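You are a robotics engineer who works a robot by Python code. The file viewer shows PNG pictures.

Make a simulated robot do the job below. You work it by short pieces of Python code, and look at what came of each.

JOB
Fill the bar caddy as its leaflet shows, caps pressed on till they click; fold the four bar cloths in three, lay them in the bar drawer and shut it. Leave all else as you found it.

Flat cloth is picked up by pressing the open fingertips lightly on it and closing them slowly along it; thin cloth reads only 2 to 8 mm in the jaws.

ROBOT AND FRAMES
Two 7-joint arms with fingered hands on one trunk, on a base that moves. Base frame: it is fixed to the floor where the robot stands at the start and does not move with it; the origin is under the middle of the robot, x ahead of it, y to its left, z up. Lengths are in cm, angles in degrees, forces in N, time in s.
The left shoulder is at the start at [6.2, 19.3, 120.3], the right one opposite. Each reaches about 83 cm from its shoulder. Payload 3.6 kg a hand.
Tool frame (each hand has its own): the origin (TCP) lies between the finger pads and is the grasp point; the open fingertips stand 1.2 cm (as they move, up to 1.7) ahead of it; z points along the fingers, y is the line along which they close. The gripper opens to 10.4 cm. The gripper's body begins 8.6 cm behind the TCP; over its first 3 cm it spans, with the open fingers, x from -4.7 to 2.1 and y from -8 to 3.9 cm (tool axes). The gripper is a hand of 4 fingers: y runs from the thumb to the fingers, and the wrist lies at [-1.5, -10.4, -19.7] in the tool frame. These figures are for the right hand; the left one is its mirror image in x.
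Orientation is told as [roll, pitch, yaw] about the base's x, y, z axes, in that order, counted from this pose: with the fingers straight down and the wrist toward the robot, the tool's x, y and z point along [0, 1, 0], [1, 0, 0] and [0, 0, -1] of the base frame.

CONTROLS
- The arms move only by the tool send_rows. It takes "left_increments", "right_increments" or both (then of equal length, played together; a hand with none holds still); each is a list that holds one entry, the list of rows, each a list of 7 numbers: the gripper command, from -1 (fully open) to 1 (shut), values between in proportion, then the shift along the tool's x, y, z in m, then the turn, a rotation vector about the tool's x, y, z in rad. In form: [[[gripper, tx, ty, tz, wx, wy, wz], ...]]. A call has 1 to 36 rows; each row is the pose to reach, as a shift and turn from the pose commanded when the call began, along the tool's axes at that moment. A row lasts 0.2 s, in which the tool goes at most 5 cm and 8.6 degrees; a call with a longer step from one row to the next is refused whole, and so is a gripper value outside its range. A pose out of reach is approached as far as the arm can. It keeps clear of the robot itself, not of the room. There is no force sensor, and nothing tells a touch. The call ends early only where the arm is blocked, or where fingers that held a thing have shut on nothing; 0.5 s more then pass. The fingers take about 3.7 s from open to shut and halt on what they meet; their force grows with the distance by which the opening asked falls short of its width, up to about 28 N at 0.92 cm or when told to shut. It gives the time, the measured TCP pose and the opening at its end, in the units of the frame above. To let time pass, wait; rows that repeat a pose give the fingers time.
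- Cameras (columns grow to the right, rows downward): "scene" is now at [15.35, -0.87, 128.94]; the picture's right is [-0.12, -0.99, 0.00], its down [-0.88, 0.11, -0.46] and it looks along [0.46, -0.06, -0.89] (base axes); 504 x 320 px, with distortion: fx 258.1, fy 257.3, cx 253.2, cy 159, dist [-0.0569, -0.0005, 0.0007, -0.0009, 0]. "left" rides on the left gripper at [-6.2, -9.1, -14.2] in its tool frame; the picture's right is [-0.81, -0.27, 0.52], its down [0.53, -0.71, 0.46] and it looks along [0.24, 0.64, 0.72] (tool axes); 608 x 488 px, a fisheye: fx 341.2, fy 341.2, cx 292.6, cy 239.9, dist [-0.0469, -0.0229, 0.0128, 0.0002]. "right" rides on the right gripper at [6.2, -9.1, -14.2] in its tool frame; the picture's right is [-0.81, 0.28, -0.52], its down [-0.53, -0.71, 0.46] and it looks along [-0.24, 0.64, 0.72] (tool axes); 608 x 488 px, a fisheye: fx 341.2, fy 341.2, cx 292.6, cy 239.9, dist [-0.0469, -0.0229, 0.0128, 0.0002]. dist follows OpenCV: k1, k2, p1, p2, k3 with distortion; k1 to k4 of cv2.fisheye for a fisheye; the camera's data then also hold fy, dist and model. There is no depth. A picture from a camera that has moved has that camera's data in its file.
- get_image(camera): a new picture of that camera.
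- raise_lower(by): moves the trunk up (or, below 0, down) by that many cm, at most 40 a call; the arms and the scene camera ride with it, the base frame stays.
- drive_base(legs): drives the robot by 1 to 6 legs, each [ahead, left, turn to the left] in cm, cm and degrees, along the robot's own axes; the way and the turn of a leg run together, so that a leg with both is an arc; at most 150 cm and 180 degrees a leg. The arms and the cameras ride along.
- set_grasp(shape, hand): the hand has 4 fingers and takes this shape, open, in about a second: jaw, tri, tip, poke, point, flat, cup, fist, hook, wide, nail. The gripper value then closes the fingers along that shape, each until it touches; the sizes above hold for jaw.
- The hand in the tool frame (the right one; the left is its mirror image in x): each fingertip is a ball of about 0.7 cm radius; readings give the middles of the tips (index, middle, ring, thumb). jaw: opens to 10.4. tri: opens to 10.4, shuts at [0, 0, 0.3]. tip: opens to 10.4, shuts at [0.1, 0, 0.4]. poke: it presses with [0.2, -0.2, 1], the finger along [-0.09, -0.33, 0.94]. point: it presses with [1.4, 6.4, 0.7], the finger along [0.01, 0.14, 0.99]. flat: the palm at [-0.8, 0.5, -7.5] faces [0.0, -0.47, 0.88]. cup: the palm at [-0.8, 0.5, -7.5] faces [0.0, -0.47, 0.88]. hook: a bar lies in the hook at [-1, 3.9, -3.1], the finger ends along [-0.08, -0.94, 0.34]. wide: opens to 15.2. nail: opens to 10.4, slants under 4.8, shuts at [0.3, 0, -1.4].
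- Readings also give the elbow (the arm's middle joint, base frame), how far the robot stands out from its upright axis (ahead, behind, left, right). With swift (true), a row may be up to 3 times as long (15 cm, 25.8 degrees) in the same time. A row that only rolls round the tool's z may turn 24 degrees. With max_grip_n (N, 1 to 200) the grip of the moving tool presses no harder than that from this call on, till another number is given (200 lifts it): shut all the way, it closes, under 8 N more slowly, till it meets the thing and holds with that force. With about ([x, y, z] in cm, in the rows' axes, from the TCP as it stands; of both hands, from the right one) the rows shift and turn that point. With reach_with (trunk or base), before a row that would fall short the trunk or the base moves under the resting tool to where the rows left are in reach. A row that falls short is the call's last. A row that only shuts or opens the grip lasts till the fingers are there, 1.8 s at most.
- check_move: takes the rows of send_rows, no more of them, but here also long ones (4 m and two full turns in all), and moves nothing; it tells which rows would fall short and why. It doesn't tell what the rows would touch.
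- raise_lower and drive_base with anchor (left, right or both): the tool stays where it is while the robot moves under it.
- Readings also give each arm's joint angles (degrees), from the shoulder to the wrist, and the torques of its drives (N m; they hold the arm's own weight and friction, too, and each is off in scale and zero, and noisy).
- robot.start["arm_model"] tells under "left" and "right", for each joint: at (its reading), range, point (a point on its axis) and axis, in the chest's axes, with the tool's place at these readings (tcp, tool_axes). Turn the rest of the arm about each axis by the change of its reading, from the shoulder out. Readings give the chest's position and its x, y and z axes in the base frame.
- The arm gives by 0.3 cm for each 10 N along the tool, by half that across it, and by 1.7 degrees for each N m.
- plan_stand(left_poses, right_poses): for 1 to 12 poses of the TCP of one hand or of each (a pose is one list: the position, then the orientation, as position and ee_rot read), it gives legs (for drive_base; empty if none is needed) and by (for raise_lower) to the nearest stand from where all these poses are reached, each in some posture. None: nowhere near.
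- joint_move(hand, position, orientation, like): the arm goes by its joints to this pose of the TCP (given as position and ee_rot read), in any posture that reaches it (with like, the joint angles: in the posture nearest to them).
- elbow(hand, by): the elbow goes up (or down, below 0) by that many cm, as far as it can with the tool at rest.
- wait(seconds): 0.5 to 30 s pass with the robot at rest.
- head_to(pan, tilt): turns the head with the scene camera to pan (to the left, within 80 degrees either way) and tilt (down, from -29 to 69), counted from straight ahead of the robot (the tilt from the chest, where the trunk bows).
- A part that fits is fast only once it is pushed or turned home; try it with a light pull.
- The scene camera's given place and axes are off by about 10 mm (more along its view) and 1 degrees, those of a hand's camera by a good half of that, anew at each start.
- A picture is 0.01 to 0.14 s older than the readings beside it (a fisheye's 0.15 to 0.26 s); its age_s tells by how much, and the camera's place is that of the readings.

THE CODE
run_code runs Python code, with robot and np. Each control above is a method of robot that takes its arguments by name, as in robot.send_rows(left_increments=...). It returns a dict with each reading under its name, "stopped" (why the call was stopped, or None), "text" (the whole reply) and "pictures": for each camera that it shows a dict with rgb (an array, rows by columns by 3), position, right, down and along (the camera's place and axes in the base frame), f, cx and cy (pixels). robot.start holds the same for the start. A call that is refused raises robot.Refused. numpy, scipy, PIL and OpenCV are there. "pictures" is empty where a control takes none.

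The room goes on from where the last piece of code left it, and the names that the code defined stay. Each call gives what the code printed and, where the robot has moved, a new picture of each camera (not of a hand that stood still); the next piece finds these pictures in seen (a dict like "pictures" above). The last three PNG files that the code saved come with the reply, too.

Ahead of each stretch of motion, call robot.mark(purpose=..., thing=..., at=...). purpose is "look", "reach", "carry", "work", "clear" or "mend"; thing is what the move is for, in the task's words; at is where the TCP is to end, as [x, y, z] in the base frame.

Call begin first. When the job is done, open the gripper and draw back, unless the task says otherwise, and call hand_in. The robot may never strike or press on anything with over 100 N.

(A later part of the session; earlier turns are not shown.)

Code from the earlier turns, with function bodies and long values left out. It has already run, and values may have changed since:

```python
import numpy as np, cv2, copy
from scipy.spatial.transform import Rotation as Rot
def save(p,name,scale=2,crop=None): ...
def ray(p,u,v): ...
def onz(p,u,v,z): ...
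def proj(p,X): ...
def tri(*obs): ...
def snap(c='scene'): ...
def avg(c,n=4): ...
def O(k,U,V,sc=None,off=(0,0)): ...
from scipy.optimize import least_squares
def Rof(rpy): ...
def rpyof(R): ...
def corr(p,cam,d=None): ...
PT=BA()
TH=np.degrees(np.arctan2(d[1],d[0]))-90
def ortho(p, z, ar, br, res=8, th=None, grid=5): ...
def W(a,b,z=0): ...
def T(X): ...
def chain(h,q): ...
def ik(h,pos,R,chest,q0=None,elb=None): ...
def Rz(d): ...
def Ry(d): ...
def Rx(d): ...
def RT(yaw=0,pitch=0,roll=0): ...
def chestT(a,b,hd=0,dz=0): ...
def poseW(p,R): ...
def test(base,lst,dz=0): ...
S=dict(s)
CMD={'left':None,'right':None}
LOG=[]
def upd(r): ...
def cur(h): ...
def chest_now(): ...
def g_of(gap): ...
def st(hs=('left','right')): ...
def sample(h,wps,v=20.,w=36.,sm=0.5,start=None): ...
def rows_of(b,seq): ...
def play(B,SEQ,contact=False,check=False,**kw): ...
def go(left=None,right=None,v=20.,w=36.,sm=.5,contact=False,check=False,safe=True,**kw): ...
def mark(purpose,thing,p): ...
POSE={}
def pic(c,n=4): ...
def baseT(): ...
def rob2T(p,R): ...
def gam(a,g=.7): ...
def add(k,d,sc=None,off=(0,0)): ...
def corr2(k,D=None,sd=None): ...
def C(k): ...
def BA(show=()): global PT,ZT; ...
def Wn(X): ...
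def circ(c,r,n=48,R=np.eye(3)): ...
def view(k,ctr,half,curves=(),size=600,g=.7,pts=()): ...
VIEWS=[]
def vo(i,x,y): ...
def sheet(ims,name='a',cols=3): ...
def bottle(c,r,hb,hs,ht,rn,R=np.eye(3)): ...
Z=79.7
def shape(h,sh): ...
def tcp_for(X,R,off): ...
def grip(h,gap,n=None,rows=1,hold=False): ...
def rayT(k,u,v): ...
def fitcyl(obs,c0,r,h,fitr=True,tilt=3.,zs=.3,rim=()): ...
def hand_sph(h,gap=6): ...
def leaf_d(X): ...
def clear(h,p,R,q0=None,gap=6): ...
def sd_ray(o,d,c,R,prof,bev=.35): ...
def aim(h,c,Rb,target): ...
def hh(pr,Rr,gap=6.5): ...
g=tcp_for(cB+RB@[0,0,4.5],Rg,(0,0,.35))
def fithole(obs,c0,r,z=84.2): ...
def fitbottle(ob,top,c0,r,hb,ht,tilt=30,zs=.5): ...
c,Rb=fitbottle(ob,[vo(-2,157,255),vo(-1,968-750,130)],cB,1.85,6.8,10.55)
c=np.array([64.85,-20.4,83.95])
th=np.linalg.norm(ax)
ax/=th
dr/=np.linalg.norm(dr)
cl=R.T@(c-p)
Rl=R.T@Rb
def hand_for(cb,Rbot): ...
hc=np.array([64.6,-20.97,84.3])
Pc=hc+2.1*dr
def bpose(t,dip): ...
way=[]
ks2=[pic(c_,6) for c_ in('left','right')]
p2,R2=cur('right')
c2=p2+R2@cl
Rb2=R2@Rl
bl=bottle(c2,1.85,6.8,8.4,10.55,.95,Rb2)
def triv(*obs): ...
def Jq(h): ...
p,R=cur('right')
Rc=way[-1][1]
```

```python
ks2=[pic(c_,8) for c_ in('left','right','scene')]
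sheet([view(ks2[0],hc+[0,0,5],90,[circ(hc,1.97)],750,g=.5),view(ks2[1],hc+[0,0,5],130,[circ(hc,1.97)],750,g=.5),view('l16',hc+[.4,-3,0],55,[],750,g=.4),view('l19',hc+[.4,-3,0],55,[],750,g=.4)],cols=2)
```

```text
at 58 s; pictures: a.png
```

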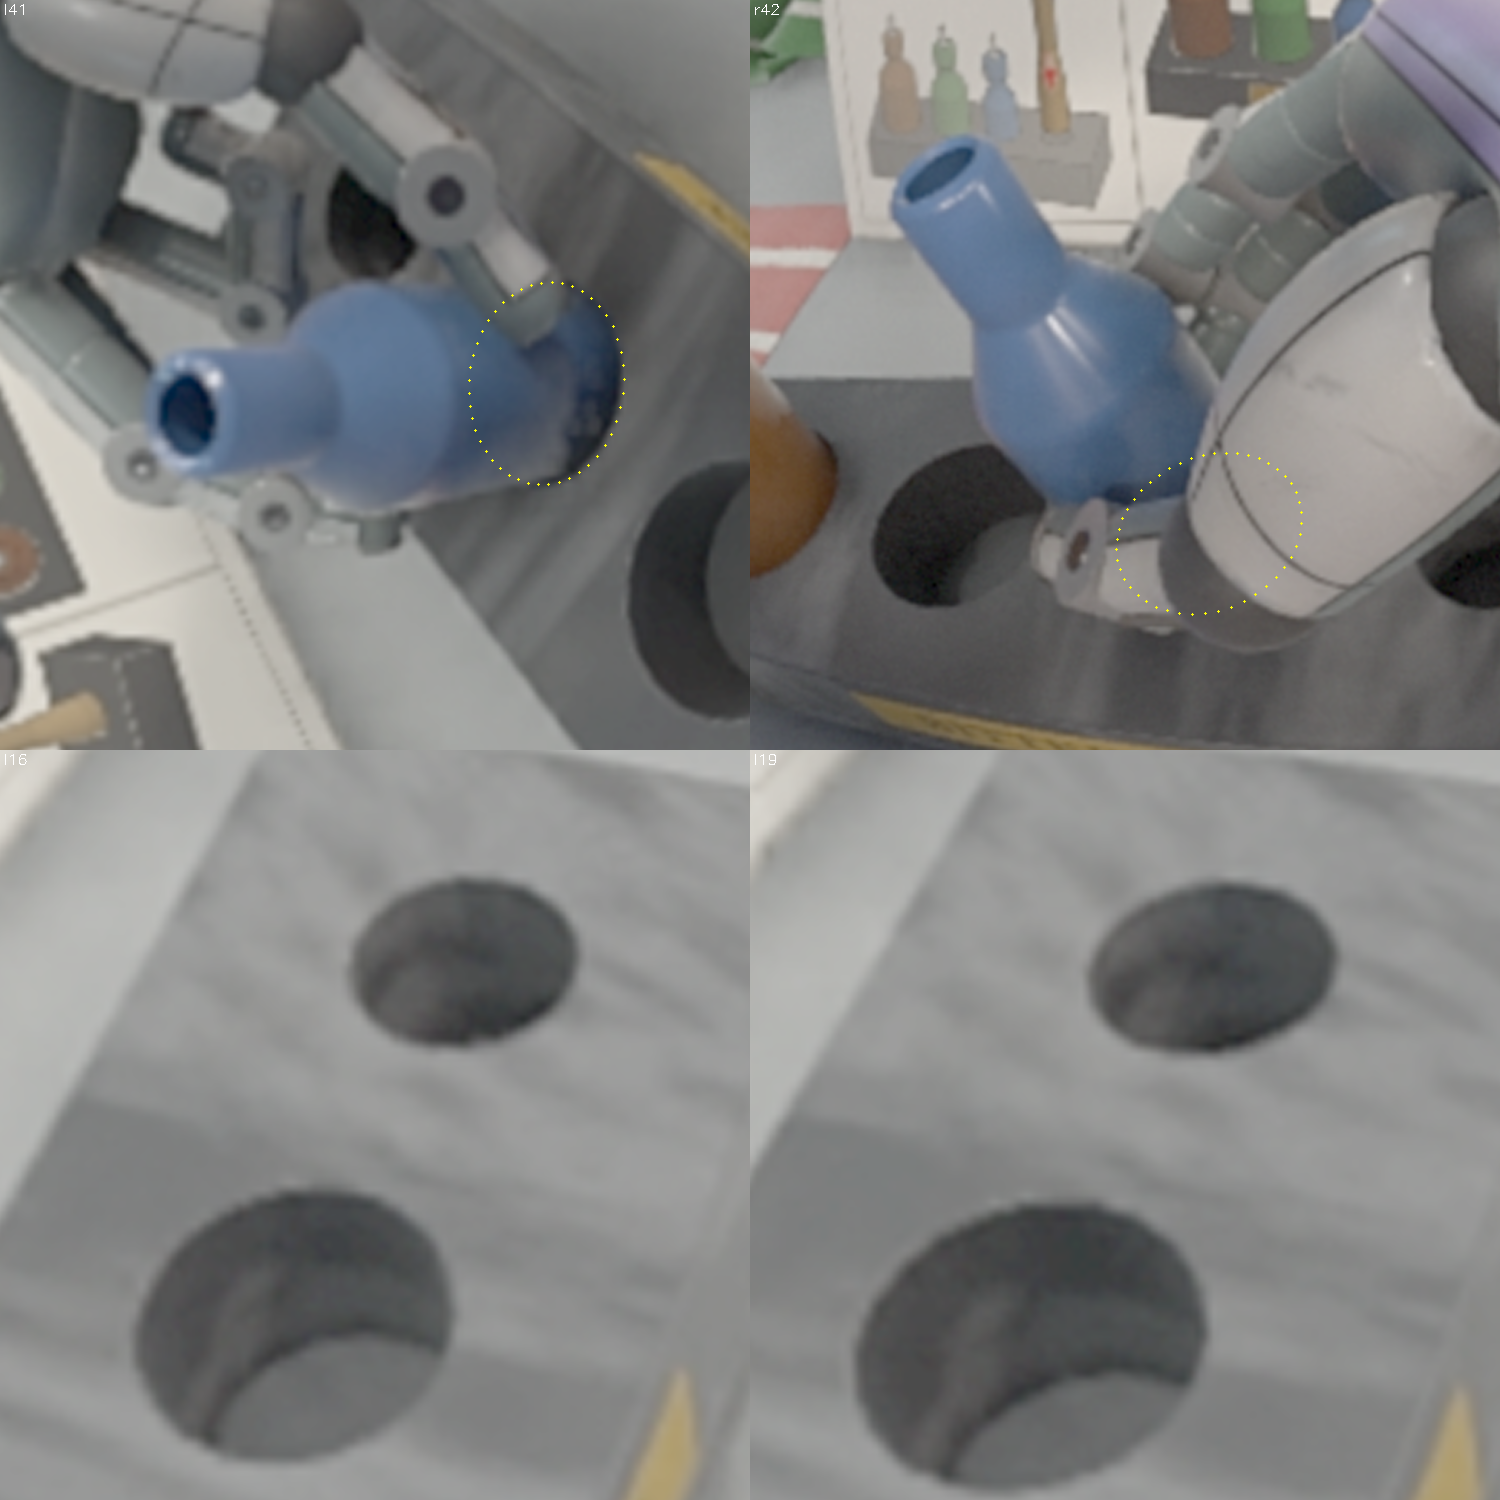

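```python
i0=len(VIEWS)-4
ob=[vo(i0,x,y) for x,y in[(400,283),(440,285),(400,508),(450,499),(500,489)]]
ob+=[vo(i0+1,x-750,y) for x,y in[(977,410),(1008,458),(1045,497),(1175,305),(1215,372)]]
top=[vo(i0,188,413),vo(i0+1,941-750,175)]
print(triv(*top))
c,Rb=fitbottle(ob,top,np.array([64.6,-21.2,83.8]),1.85,6.8,10.55)
fithole([vo(i0,*q) for q in[(565,287),(600,310),(622,360),(617,415),(595,458),(563,480)]],hc,1.97,84.25)
fithole([vo(i0,*q) for q in[(628,595),(645,520),(690,472),(735,461),(650,680),(690,714),(730,719)]],PT['h2'],2.28,84.25)
fithole([vo(i0+1,x-750,y) for x,y in[(873,545),(890,495),(935,457),(985,445),(890,588),(935,606),(985,595)]],PT['h2'],2.28,84.25)
bl=bottle(c,1.85,6.8,8.4,10.55,.95,Rb)
sheet([view(ks2[0],hc+[0,0,5],90,bl,750,g=.5),view(ks2[1],hc+[0,0,5],130,bl,750,g=.5),view(ks2[2],hc+[0,0,5],30,bl+[circ(hc,1.97)],750,g=.5),view(ks2[0],hc,45,bl[:1],750,g=.4)],cols=2)
```

```text
(array([ 64.39, -19.82,  94.04]), [0.14, 0.14])
fit [ 64.48 -20.95  83.54  -6.03  -0.4 ] +- [0.12 0.09 0.09 0.84 1.1 ] res [ 0.03  0.01  0.02  0.02  0.01 -0.03  0.09  0.04  0.04  0.06 -0.07 -0.13  0.05 -0.05  0.13  0.11]
hole [ 64.64 -20.98   1.95] [-0.01 -0.    0.01 -0.02  0.01 -0.   -0.01]
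hole [ 63.84 -15.07   2.33] [-0.05  0.02  0.03 -0.01  0.02  0.03 -0.02  0.02]
hole [ 63.63 -14.93   2.3 ] [-0.01  0.05  0.01 -0.04 -0.04 -0.01  0.04  0.01]
at 58 s; pictures: a.png
```

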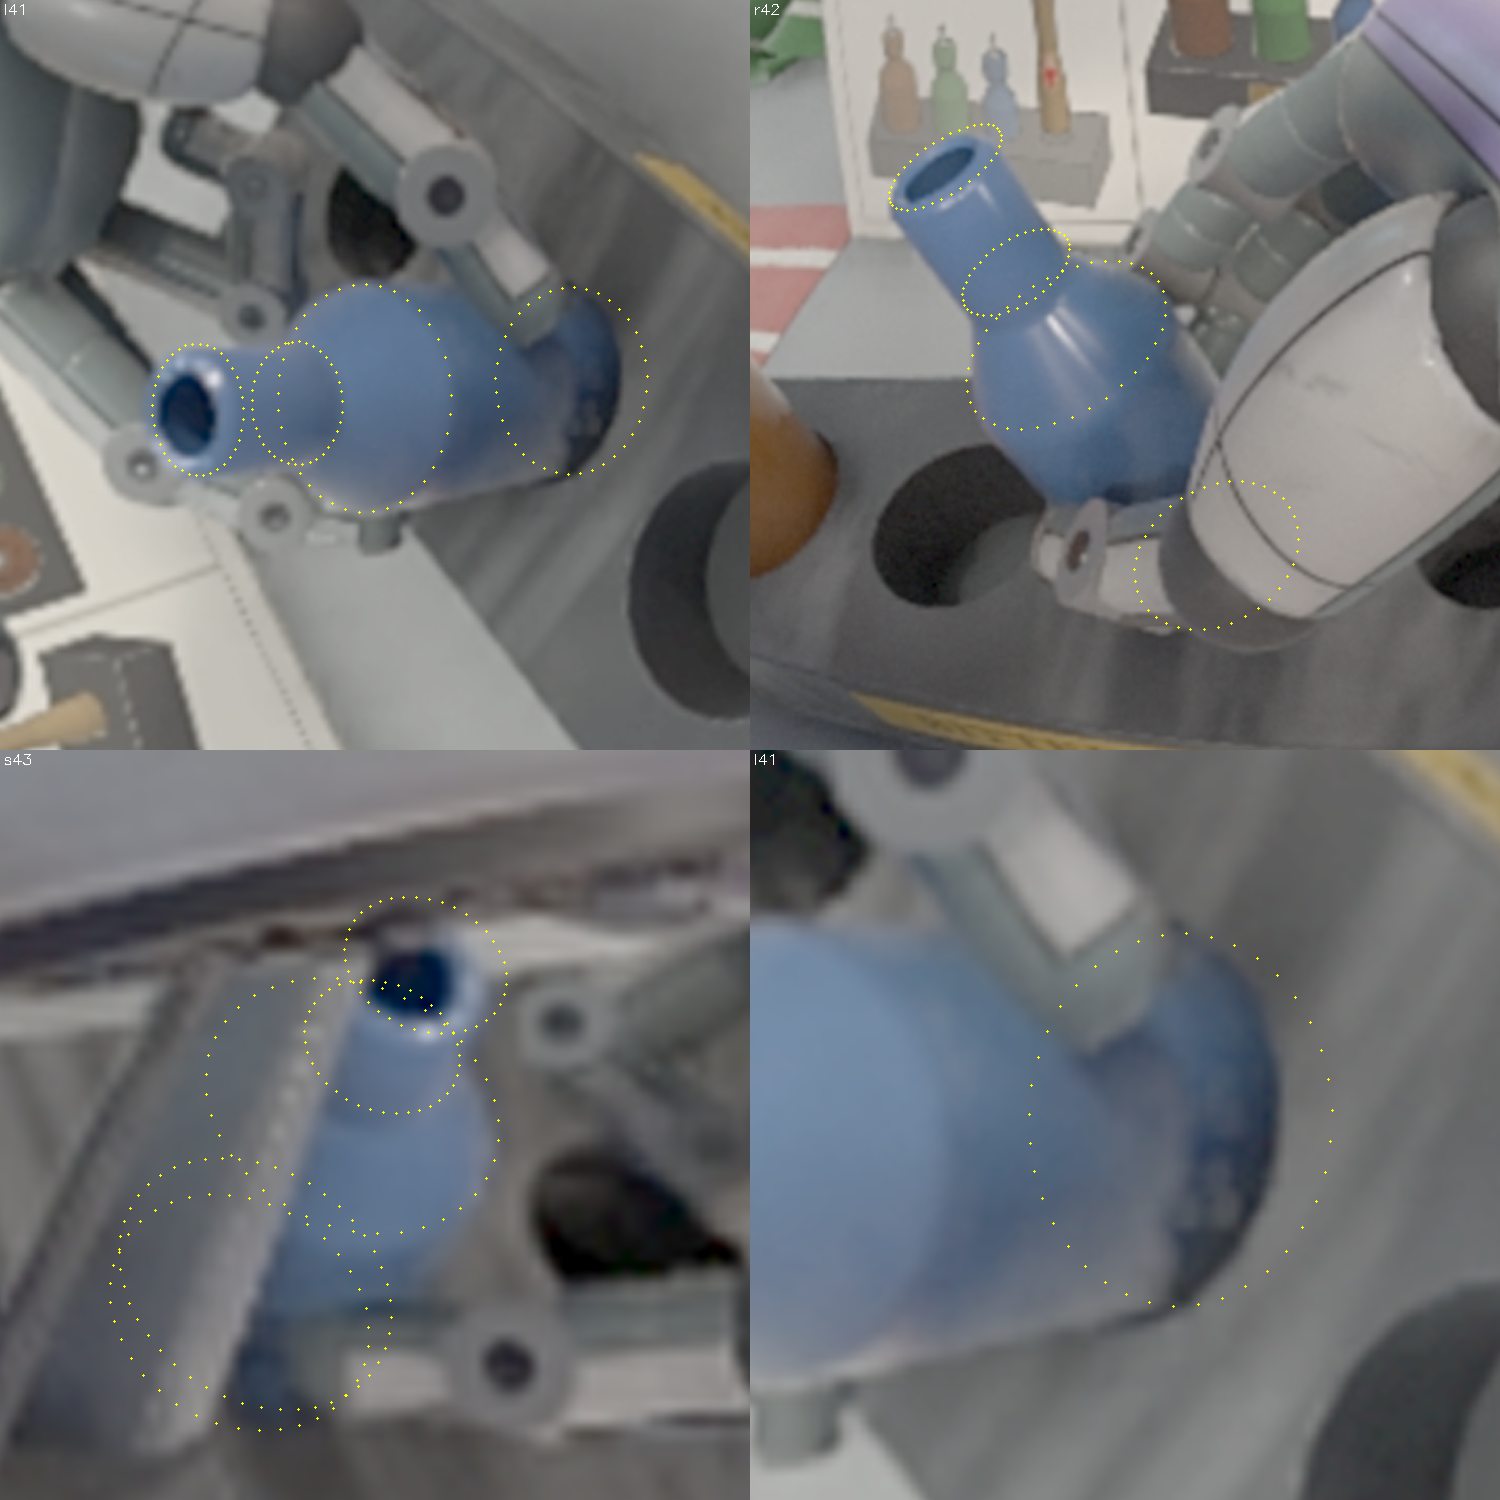

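```python
p,R=cur('right');cb=np.array([64.48,-20.95,83.54]);dR=Rx(5)
pn=cb+dR@(p-cb)+[-.02,.16,0];Rn=dR@R;print(pn)
go(right=[(p+[0,0,.4],R,None,2),(pn+[0,0,.45],Rn,None,1.5),(pn+[0,0,.4],Rn,None,.5),(pn+[0,0,-.6],Rn,None,1.5)],w=10,sm=.2,contact=True)
print(CMD['right'][0],S['right_joint torques'])
```

```text
[ 64.56 -20.9   87.89]
10 rows: every row is in reach
["right joints allow a turn about the tool's z of: [160.0, -170.0]"]
right [ 64.58 -20.91  87.32] ypr [ 4.2 -2.5 57.9] gap 2.95 q [  8.  20.  22. 115.  84. -71.   2.] elb [ 27. -33.  92.]
[ 64.56 -20.9   87.29] [3.92, 5.03, 2.08, 5.93, 1.05, 0.66, -0.07]
at 60 s; pictures: scene, right
```

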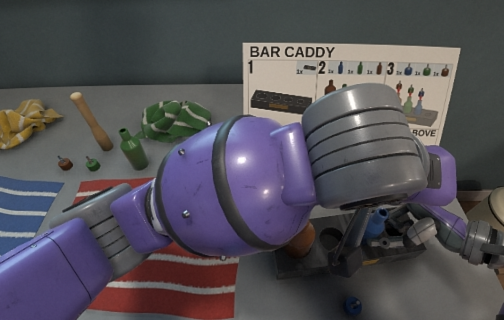

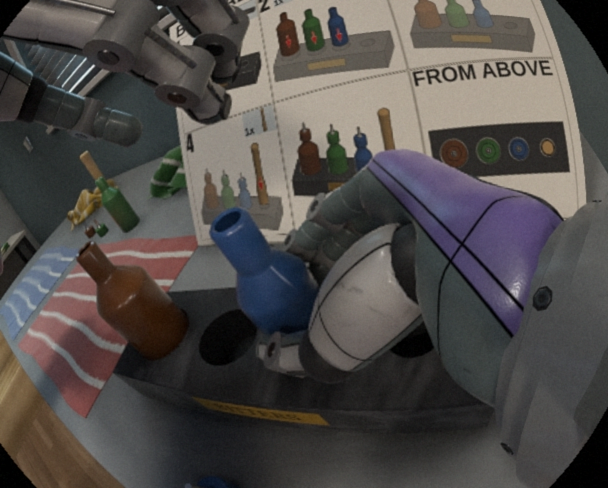

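```python
p,R=CMD['right']
go(right=[(p+[0,0,-1.25],R,None,2.5)],sm=.2)
mark('clear','blue bottle',(58,-40,89))
grip('right',5.6)
def campose(h,p,R):
    k='r12' if h=='right' else 'l11';p0,R0_=POSE[k][h];q=dict(C(k));M=Rz(TH)@R@R0_.T@Rz(-TH)
    q['position']=W(*p)+M@(q['position']-W(*p0))
    for n in('right','down','along'):q[n]=M@q[n]
    return q
Rp=RT(32,0,38);pp=np.array([60,-39,89.])
q=campose('right',pp,Rp);print(T(q['position']),proj(q,Wn([[62.6,-8.5,97],[63.6,-15,84],[63.6,-15,96],[64.5,-21,95],[65.2,-27,84],[65.2,-27,98],[53,-17.5,81]])))
R1=RT(-5);g=tcp_for((84.5,27.38,85.7),R1,(0,-.1,0))
p,R=cur('right')
mark('reach','green bottle',g)
go(right=[(p+[0,-4.5,2.2],R,6,10),(pp,Rp,6,14)],left=[((70,-8,100),RT(-65,0,20),6),((79,16,99),RT(-20),7.5),(g+[0,0,9],R1,7.5),(g+[0,0,5],R1,7.3,12),(g,R1,7,10)])
ks=[pic(c_) for c_ in('left','scene','right')];print(ks)
gr=bottle((84.5,27.38,Z),2.15,7.5,9.3,11.4,.95)
sheet([view(ks[0],g,170,gr,750),view(ks[1],(63.6,-16,87),55,[circ(PT['h%d'%i],r_) for i,r_ in((1,2.6),(2,2.28),(3,1.97),(4,1.55))],750)])
```

```text
4 rows: every row is in reach
["right joints allow a turn about the tool's z of: [170.0, -170.0]"]
right [ 64.62 -20.95  86.12] ypr [ 4.3 -2.7 58.1] gap 2.96 q [  8.  19.  21. 113.  84. -71.  -0.] elb [ 27. -32.  92.]
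right gap 5.65 [[0.94, 3.44, 0.39], [-0.92, 3.55, 0.33], [-2.51, -0.77, -5.57], [-0.04, -3.63, 0.33]]
[ 54.57 -47.11 103.71] [[120.4   67.4 ]
 [177.23 174.24]
 [147.55  76.84]
 [182.23  90.84]
 [250.1  215.84]
 [218.6   62.35]
 [114.49 254.44]]
22 rows: every row is in reach
["left joints allow a turn about the tool's z of: [90.0, -140.0]", "right joints allow a turn about the tool's z of: [220.0, -60.0]"]
left [84.56 27.4  85.64] ypr [-4.9  0.1 -0.2] gap 7.11 q [ 53.  43. -23.  93.  40. -68.  16.] elb [ 47.  37. 101.]
right [ 59.99 -39.02  89.03] ypr [32.2  0.  38.1] gap 5.9 q [ 15.  46.  29.  92.  98. -98. -28.] elb [ 32. -45.  99.]
['l44', 's45', 'r46']
at 68 s; pictures: scene, right, left, a.png
```

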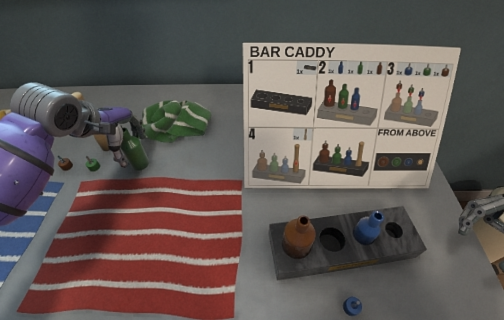

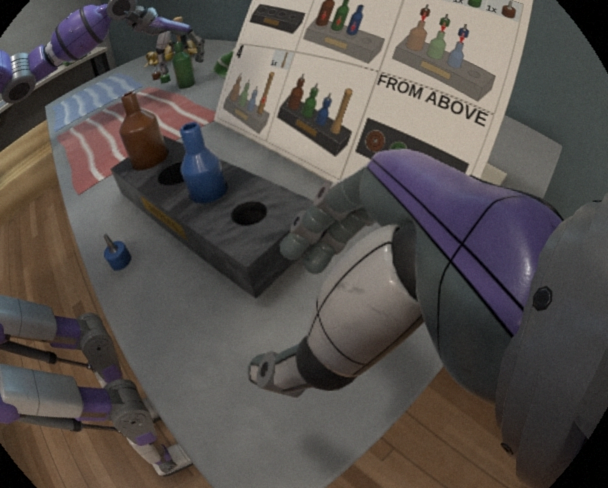

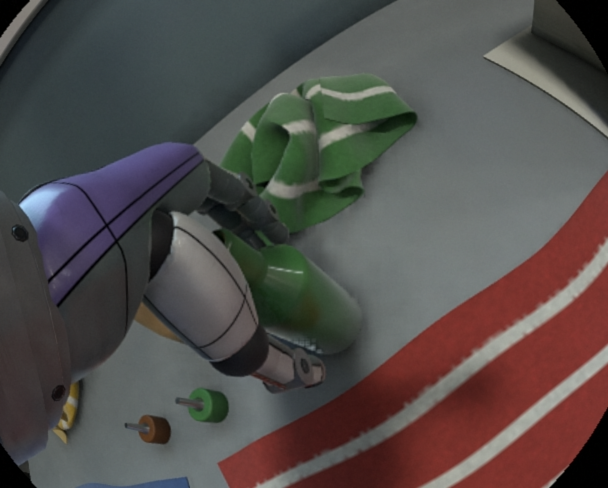

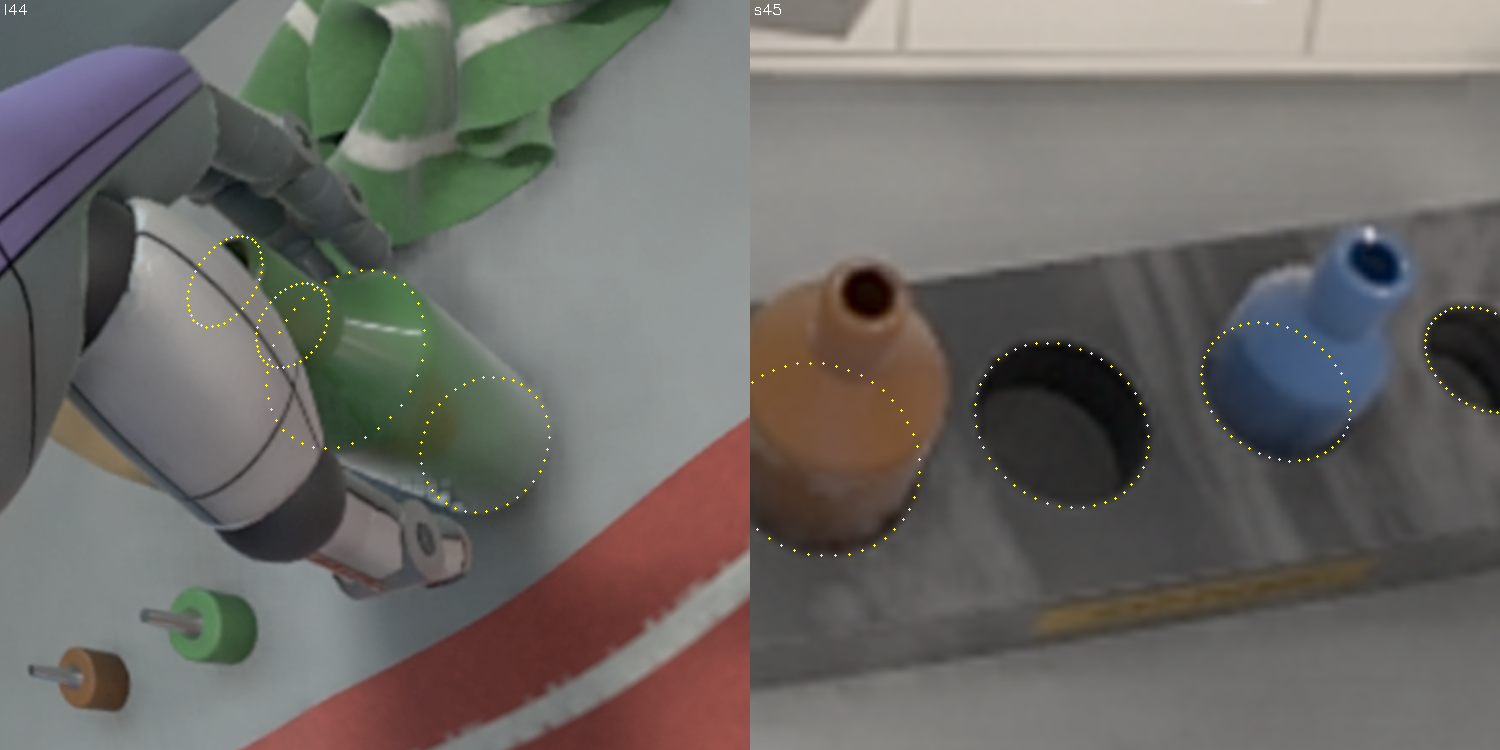

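```python
grip('left',0,18)
p,R=cur('left');f=np.array(S['left_fingertips']);yc=((f[0,1]+f[1,1])/2+.1+f[3,1])/2;offg=np.array([0,yc,p[2]-Z]);print(offg)
R2=RT(-18);t=tcp_for([63.6,-15,85.0],R2,offg)
mark('carry','green bottle',t-[0,0,3.9])
go(left=[(p+[0,0,4],R,None,12),((77,10,96),RT(-12)),((70.5,-8,96.5),R2),(t+[1.5,0,3.5],R2),(t+[0,0,1],R2,None,8),(t,R2,None,3)],sm=.6)
ks=[pic(c_,6) for c_ in('left','scene','right')];print(ks,S['left_fingertips'])
p,R=cur('left');b0=p+R@offg;gr=bottle(b0,2.15,7.5,9.3,11.4,.95)
H=[circ(PT['h%d'%i],r_) for i,r_ in((1,2.6),(2,2.28),(3,1.97),(4,1.55))]
sheet([view(ks[0],b0+[0,0,1],110,gr+H,750),view(ks[2],b0+[0,0,3],55,gr+H,750)],cols=2)
```

```text
left gap 3.56 [[-0.94, 2.35, 0.41], [0.99, 2.12, 0.4], [2.49, -0.65, -6.13], [0.12, -2.82, 0.26]]
[ 0.   -0.24  5.97]
21 rows: every row is in reach
["left joints allow a turn about the tool's z of: [240.0, -90.0]"]
left off by [-0.01  0.01 -0.25]
left [ 63.82 -15.06  90.72] ypr [-18.   -0.1   0.2] gap 3.35 q [  79.    5.  -82.  118.   21. -104.   75.] elb [ 59.  17. 102.]
['l47', 's48', 'r49'] [[-0.94, 2.35, 0.41], [0.83, 2.08, 0.39], [2.53, -0.4, -6.57], [0.03, -2.72, 0.36]]
at 75 s; pictures: scene, left, a.png
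```

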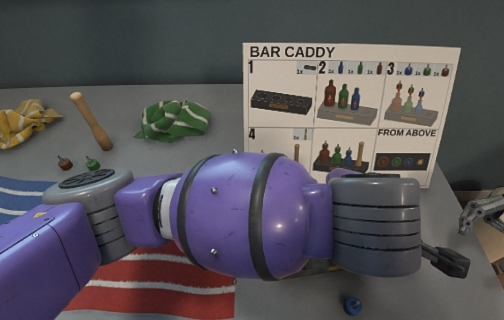

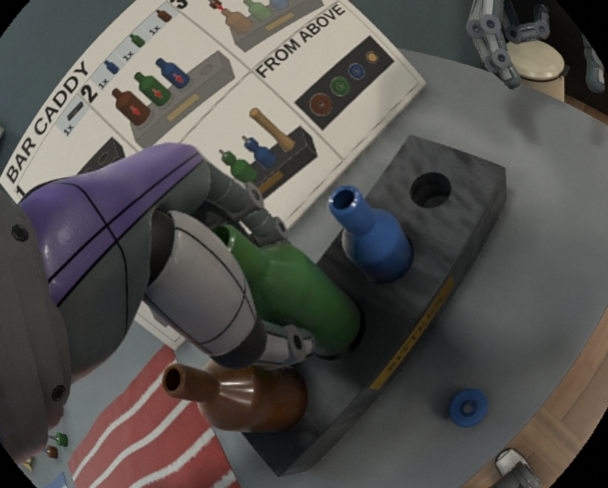

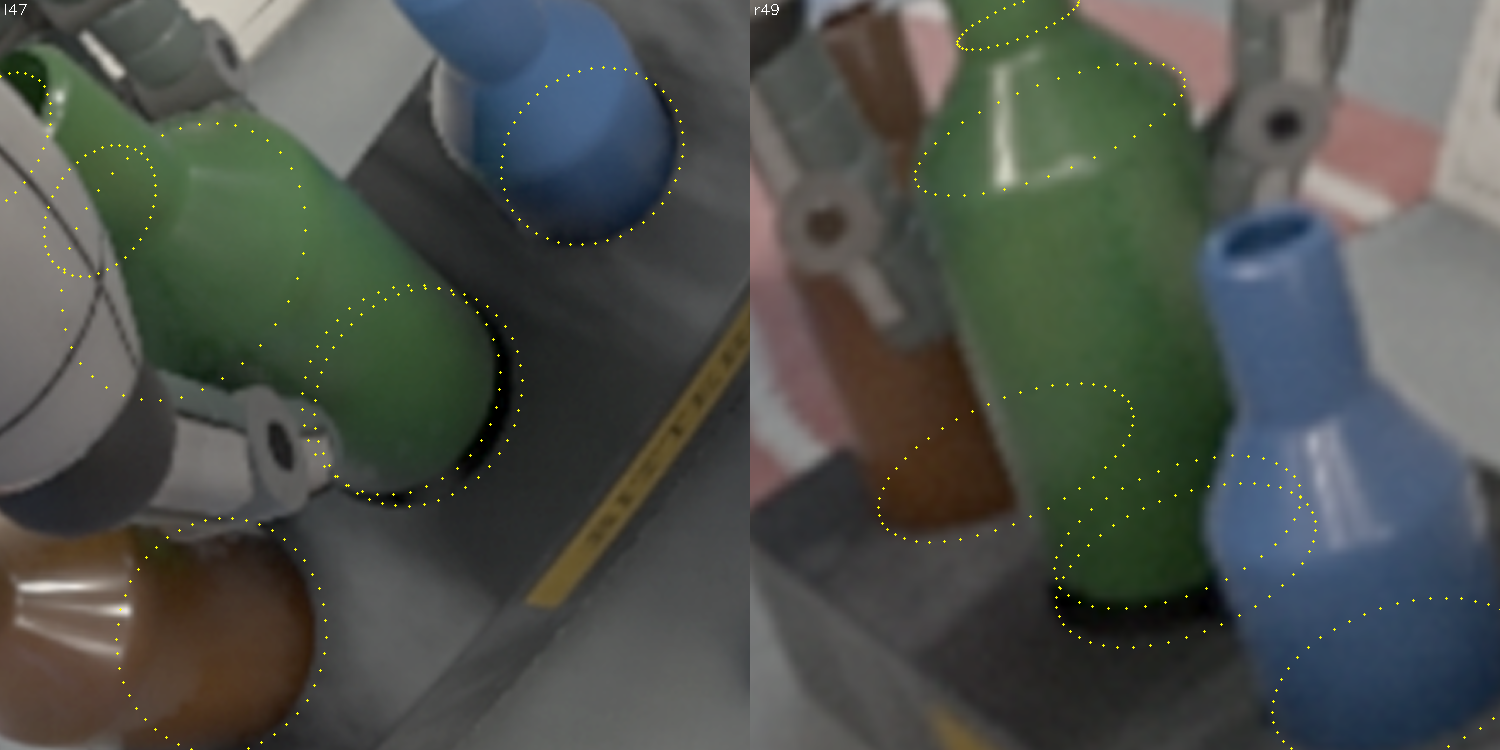

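```python
def fitring(obs,c0,r):
    rs=[rayT(*q) for q in obs]
    def f(x): return np.r_[[(np.hypot(*(o+d*(x[2]-o[2])/d[2]-x[:3])[:2])-r)/.05 for o,d in rs],(x-c0)/.4]
    so=least_squares(f,np.array(c0,float));print('ring',so.x,'+-',np.sqrt(np.diag(np.linalg.inv(so.jac.T@so.jac))),(so.fun[:-3]*.05).round(2));return so.x
h2=fitring([vo(-2,*q) for q in[(497,330),(511,380),(503,430),(478,468),(420,497),(385,501)]]+[vo(-1,x-750,y) for x,y in[(1049,590),(1062,617),(1100,629),(1160,625),(1220,610)]],PT['h2'],2.28)
ob=[vo(-2,*q) for q in[(300,140),(350,187),(410,248),(455,292),(485,335),(496,385),(483,435),(450,472),(400,492),(360,490)]]+[vo(-1,x-750,y) for x,y in[(925,215),(975,345),(1020,475),(1055,565),(1080,595),(1130,601),(1190,588),(1195,115),(1210,190)]]
c,Rb,rb=fitcyl(ob,b0,2.15,8.0,tilt=5,zs=.3)
gr=bottle(c,rb,7.5,9.3,11.4,.95,Rb)
sheet([view(ks[0],b0+[0,0,1],110,gr+[circ(h2,2.28)],750),view(ks[2],b0+[0,0,3],55,gr+[circ(h2,2.28)],750)],cols=2)
```

```text
ring [ 63.6  -14.97  84.4 ] +- [0.02 0.03 0.03] [-0.06 -0.04  0.02  0.02 -0.08 -0.05  0.07  0.06 -0.01 -0.06  0.08]
fit [ 63.55 -14.94  84.76   2.97  -0.31   2.12] +- [0.07 0.04 0.06 0.53 0.68 0.03] res [-0.01  0.02  0.01  0.03 -0.04  0.01  0.07  0.07  0.03  0.01  0.03 -0.07 -0.06 -0.09  0.01 -0.02 -0.03  0.02 -0.04]
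at 75 s; pictures: a.png
```

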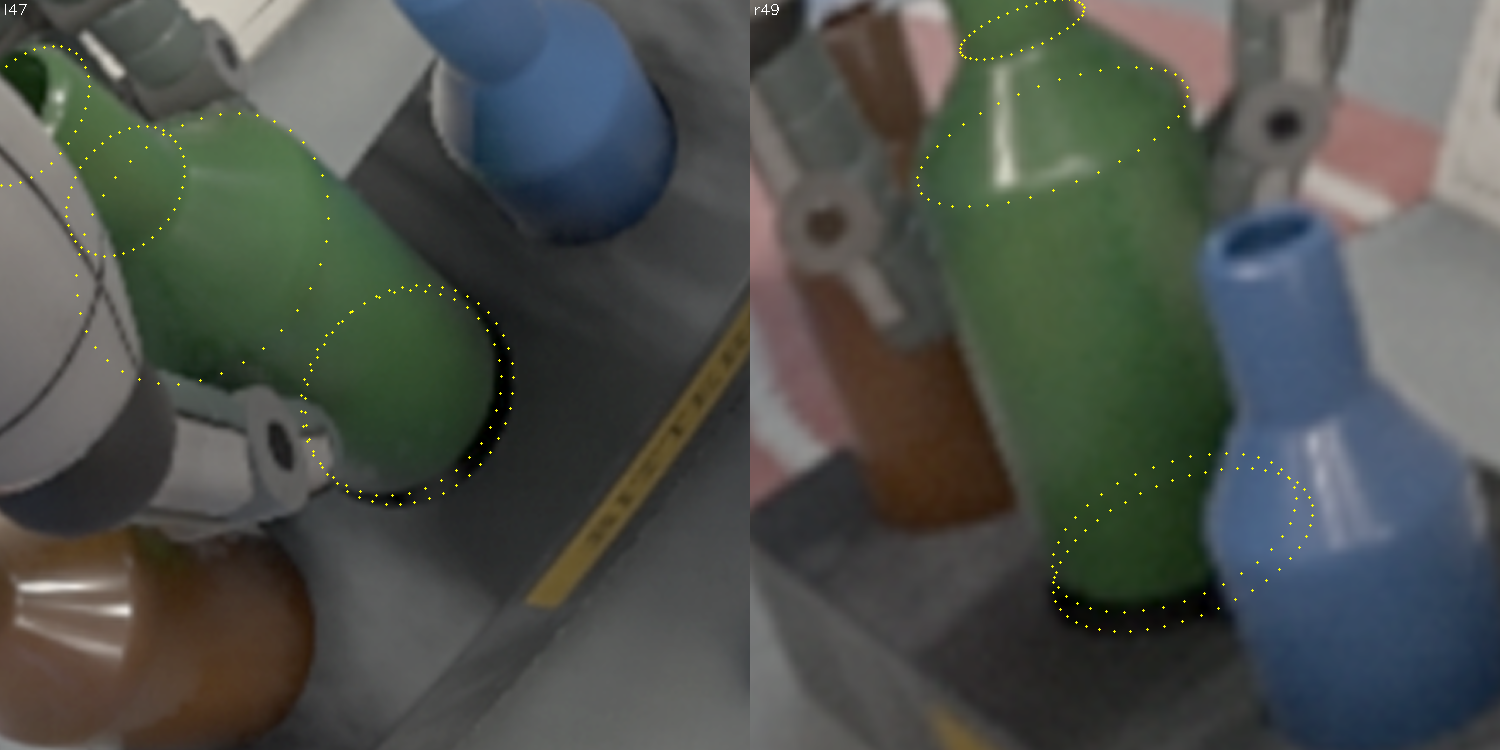

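```python
pn,Rn=aim('left',c,Rx(2.6),[63.6,-14.97,84.76])
p,R=cur('left');print(pn-p)
go(left=[(pn+[0,0,.1],Rn,None,1.5),(pn+[0,0,-.05],Rn,None,.6),(pn+[0,0,-1.2],Rn,None,2.5)],w=10,sm=.2,contact=True)
e=cur('left')[0]-CMD['left'][0];print(e,S['left_joint torques'])
if e[2]<.15:
    go(left=[(pn+[0,0,-3.3],Rn,None,4)],sm=.3,contact=True);print(cur('left')[0]-CMD['left'][0],S['left_joint torques'])
ks=[pic(c_,4) for c_ in('left','right')]
sheet([view(ks[0],b0+[0,0,1],140,[],750),view(ks[1],b0+[0,0,3],70,[],750)],cols=2)
```

```text
[0.05 0.24 0.  ]
6 rows: every row is in reach
["left joints allow a turn about the tool's z of: [240.0, -20.0]"]
left [ 63.83 -14.88  89.51] ypr [-18.   -0.8  -1.9] gap 3.29 q [  77.    7.  -82.  118.   19. -100.   76.] elb [ 58.  18. 101.]
[-0.03 -0.06 -0.01] [13.45, -3.45, 9.03, 4.42, -0.68, 0.16, 0.07]
5 rows: every row is in reach
["left joints allow a turn about the tool's z of: [240.0, -90.0]"]
left [ 63.86 -14.9   87.42] ypr [-18.   -0.8  -1.9] gap 3.29 q [ 76.   8. -84. 116.  16. -97.  76.] elb [ 58.  19. 101.]
[-0.01 -0.07 -0.  ] [13.27, -3.31, 8.8, 5.01, -0.67, 0.17, 0.12]
at 78 s; pictures: scene, left, a.png
```

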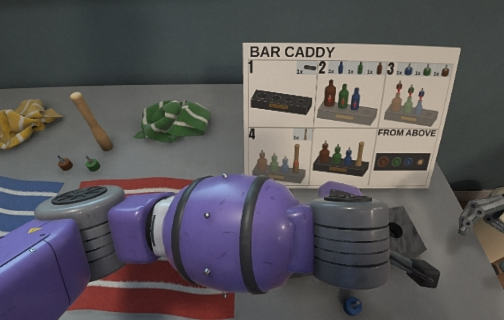

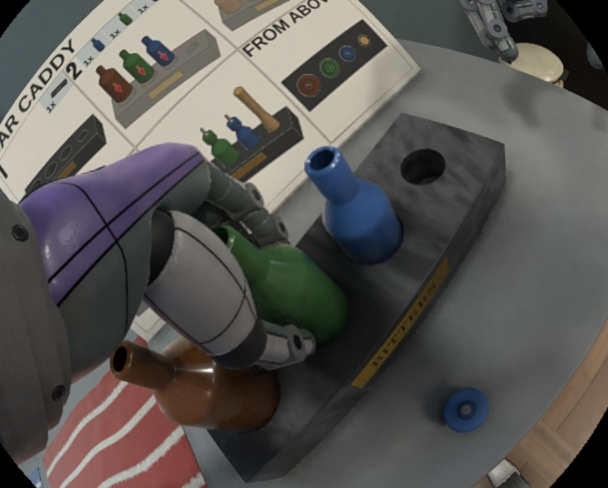

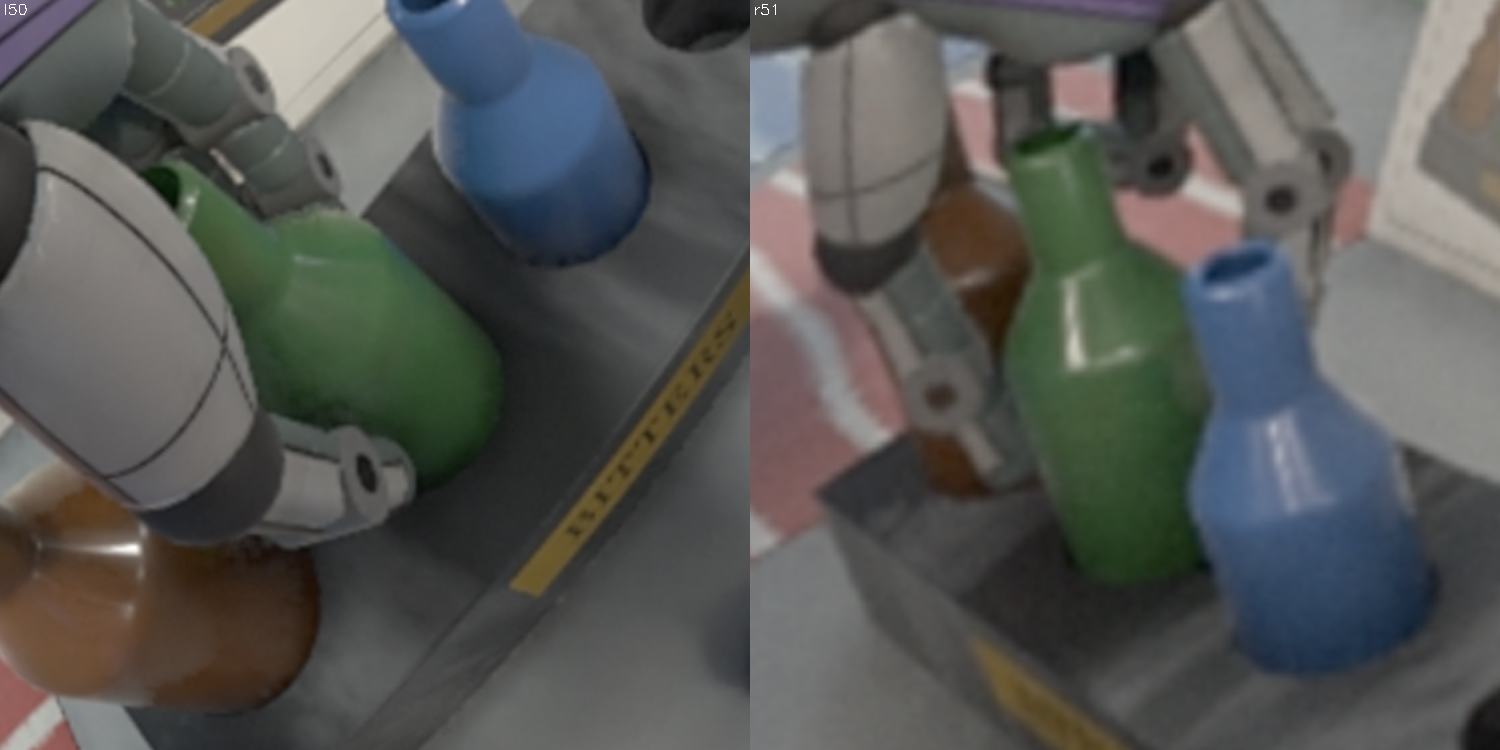

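```python
def capm(c,r=1.2,h=1.9,ht=3.8,R=np.eye(3)):
    c=np.array(c,float);return [circ(c,r,32,R),circ(c+R@[0,0,h],r,32,R),circ(c+R@[0,0,ht],.25,8,R)]
Z=79.75
CP={'br':np.r_[PT['brcap tip'][:2],Z],'gr':np.r_[PT['grcap tip'][:2],Z],'bl':np.r_[PT['blcap tip'][:2],Z]}
sheet([view('l44',CP['gr']+[0,3,2],60,capm(CP['gr'])+capm(CP['br']),500),view('s48',CP['gr']+[0,3,2],28,capm(CP['gr'])+capm(CP['br']),500),view('s17',CP['gr']+[0,3,2],28,capm(CP['gr'])+capm(CP['br']),500),view('r46',CP['bl']+[0,0,2],28,capm(CP['bl']),500),view('l47',CP['bl']+[0,0,2],32,capm(CP['bl']),500),view('r12',CP['bl']+[0,0,2],28,capm(CP['bl']),500)])
```

```text
at 78 s; pictures: a.png
```

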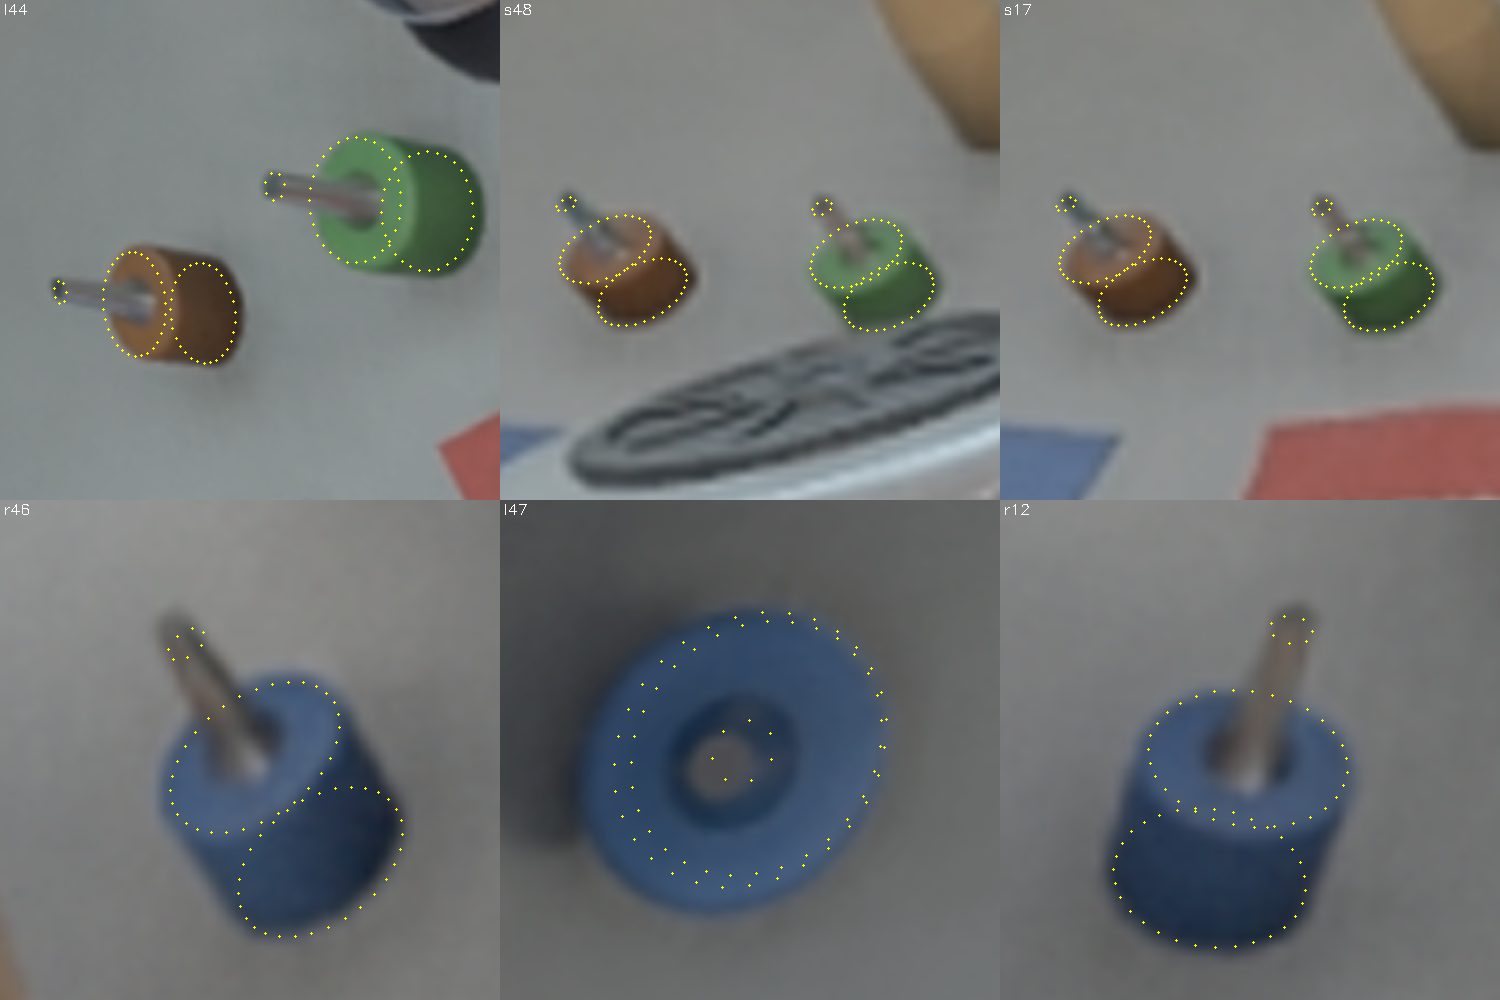

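```python
def capm(c,r=1.32,h=1.9,ht=3.9,R=np.eye(3)):
    c=np.array(c,float);return [circ(c,r,32,R),circ(c+R@[0,0,h],r,32,R),circ(c+R@[0,0,ht],.25,8,R)]
p,R=CMD['left'];Rc=RT(-40);g=tcp_for((53.15,-17.5,81.25),Rc,(0,-.1,0))
way=[(p+[0,0,7.5],R,6,14),((56,-17,95),RT(-35),5),(g+[0,0,8],Rc,4.6),(g,Rc,4.6,10)]
if go(left=way,check=True):
    go(left=[(p+[0,0,-.2],R,None,2)],sm=.1,safe=False)
    mark('clear','green bottle',p+[0,0,7.5]);grip('left',5.6)
    mark('reach','blue cap',g);go(left=way)
    ks=[pic(c_,4) for c_ in('left','right')]
    sheet([view(ks[0],g,110,capm(CP['bl']),750),view(ks[1],g,70,capm(CP['bl']),750)],cols=2)
```

```text
22 rows: every row is in reach
["left joints allow a turn about the tool's z of: [240.0, -90.0]"]
left [ 63.86 -14.9   87.27] ypr [-18.   -0.8  -1.9] gap 3.29 q [ 75.   8. -84. 116.  16. -97.  76.] elb [ 58.  19. 100.]
left gap 5.6 [[-0.94, 3.58, 0.44], [0.92, 3.48, 0.46], [2.44, -0.78, -5.57], [0.0, -3.65, 0.29]]
14 rows: every row is in reach
["left joints allow a turn about the tool's z of: [70.0, -40.0]"]
left [ 53.22 -17.57  81.26] ypr [-39.9  -0.4  -0.3] gap 4.62 q [  76.    5. -103.  119.   12.  -86.   76.] elb [ 57.  17. 100.]
at 83 s; pictures: scene, left, a.png
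```

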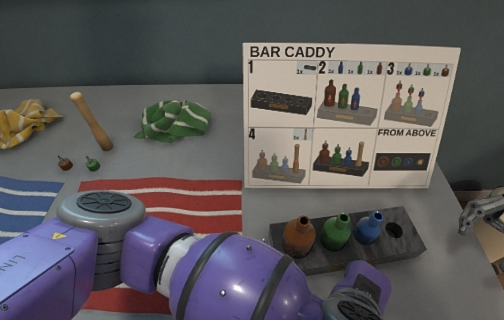

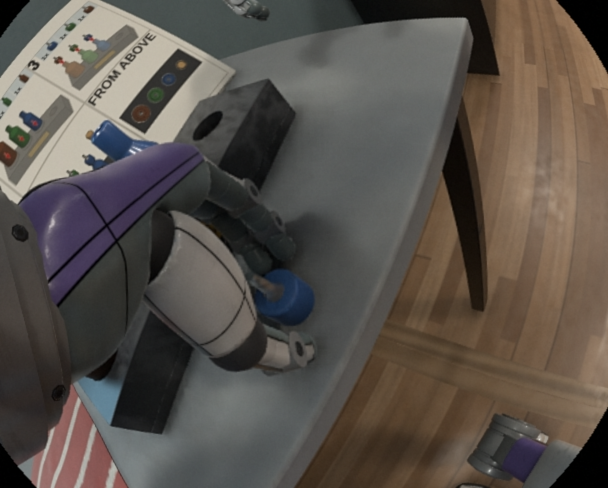

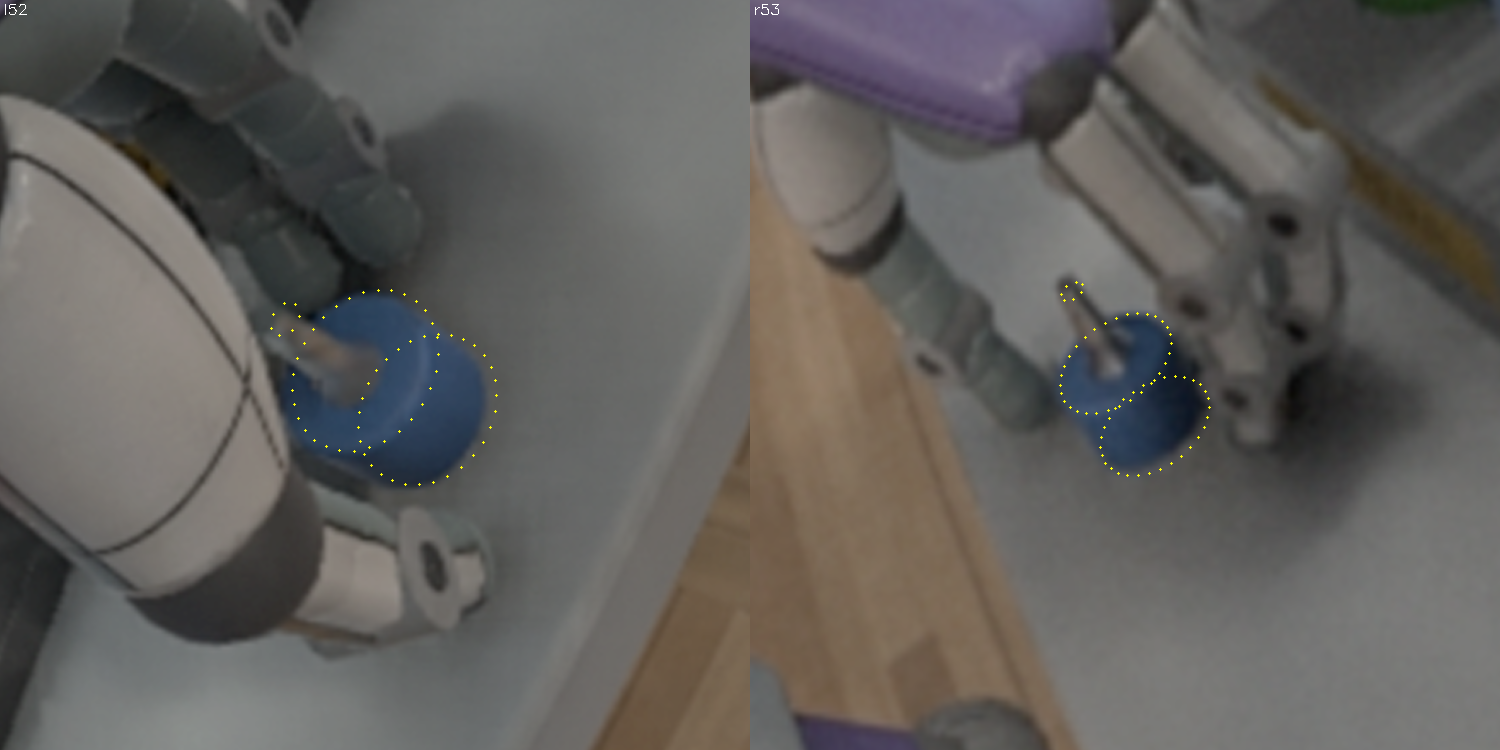

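```python
grip('left',0,28)
ksn=pic('scene',6);kr=pic('right',6)
M3=np.array([64.5,-20.97,91.8]);M2=np.array([63.6,-15,92.65]);M1=np.array([62.65,-8.5,93.6])
cs=[circ(m,.95,24) for m in(M1,M2,M3)]
sheet([view('l47',M3,30,cs,500),view('r49',M3,20,cs,500),view('l50',M3,30,cs,500),view(ksn,M2,45,cs,500),view(kr,M2,45,cs,500),view('l47',M1,30,cs,500)])
```

```text
left gap 1.71 [[-0.93, 1.35, 0.35], [1.08, 1.4, 0.22], [2.44, -0.71, -6.04], [0.06, -1.77, 0.21]]
at 85 s; pictures: scene, left, a.png
```

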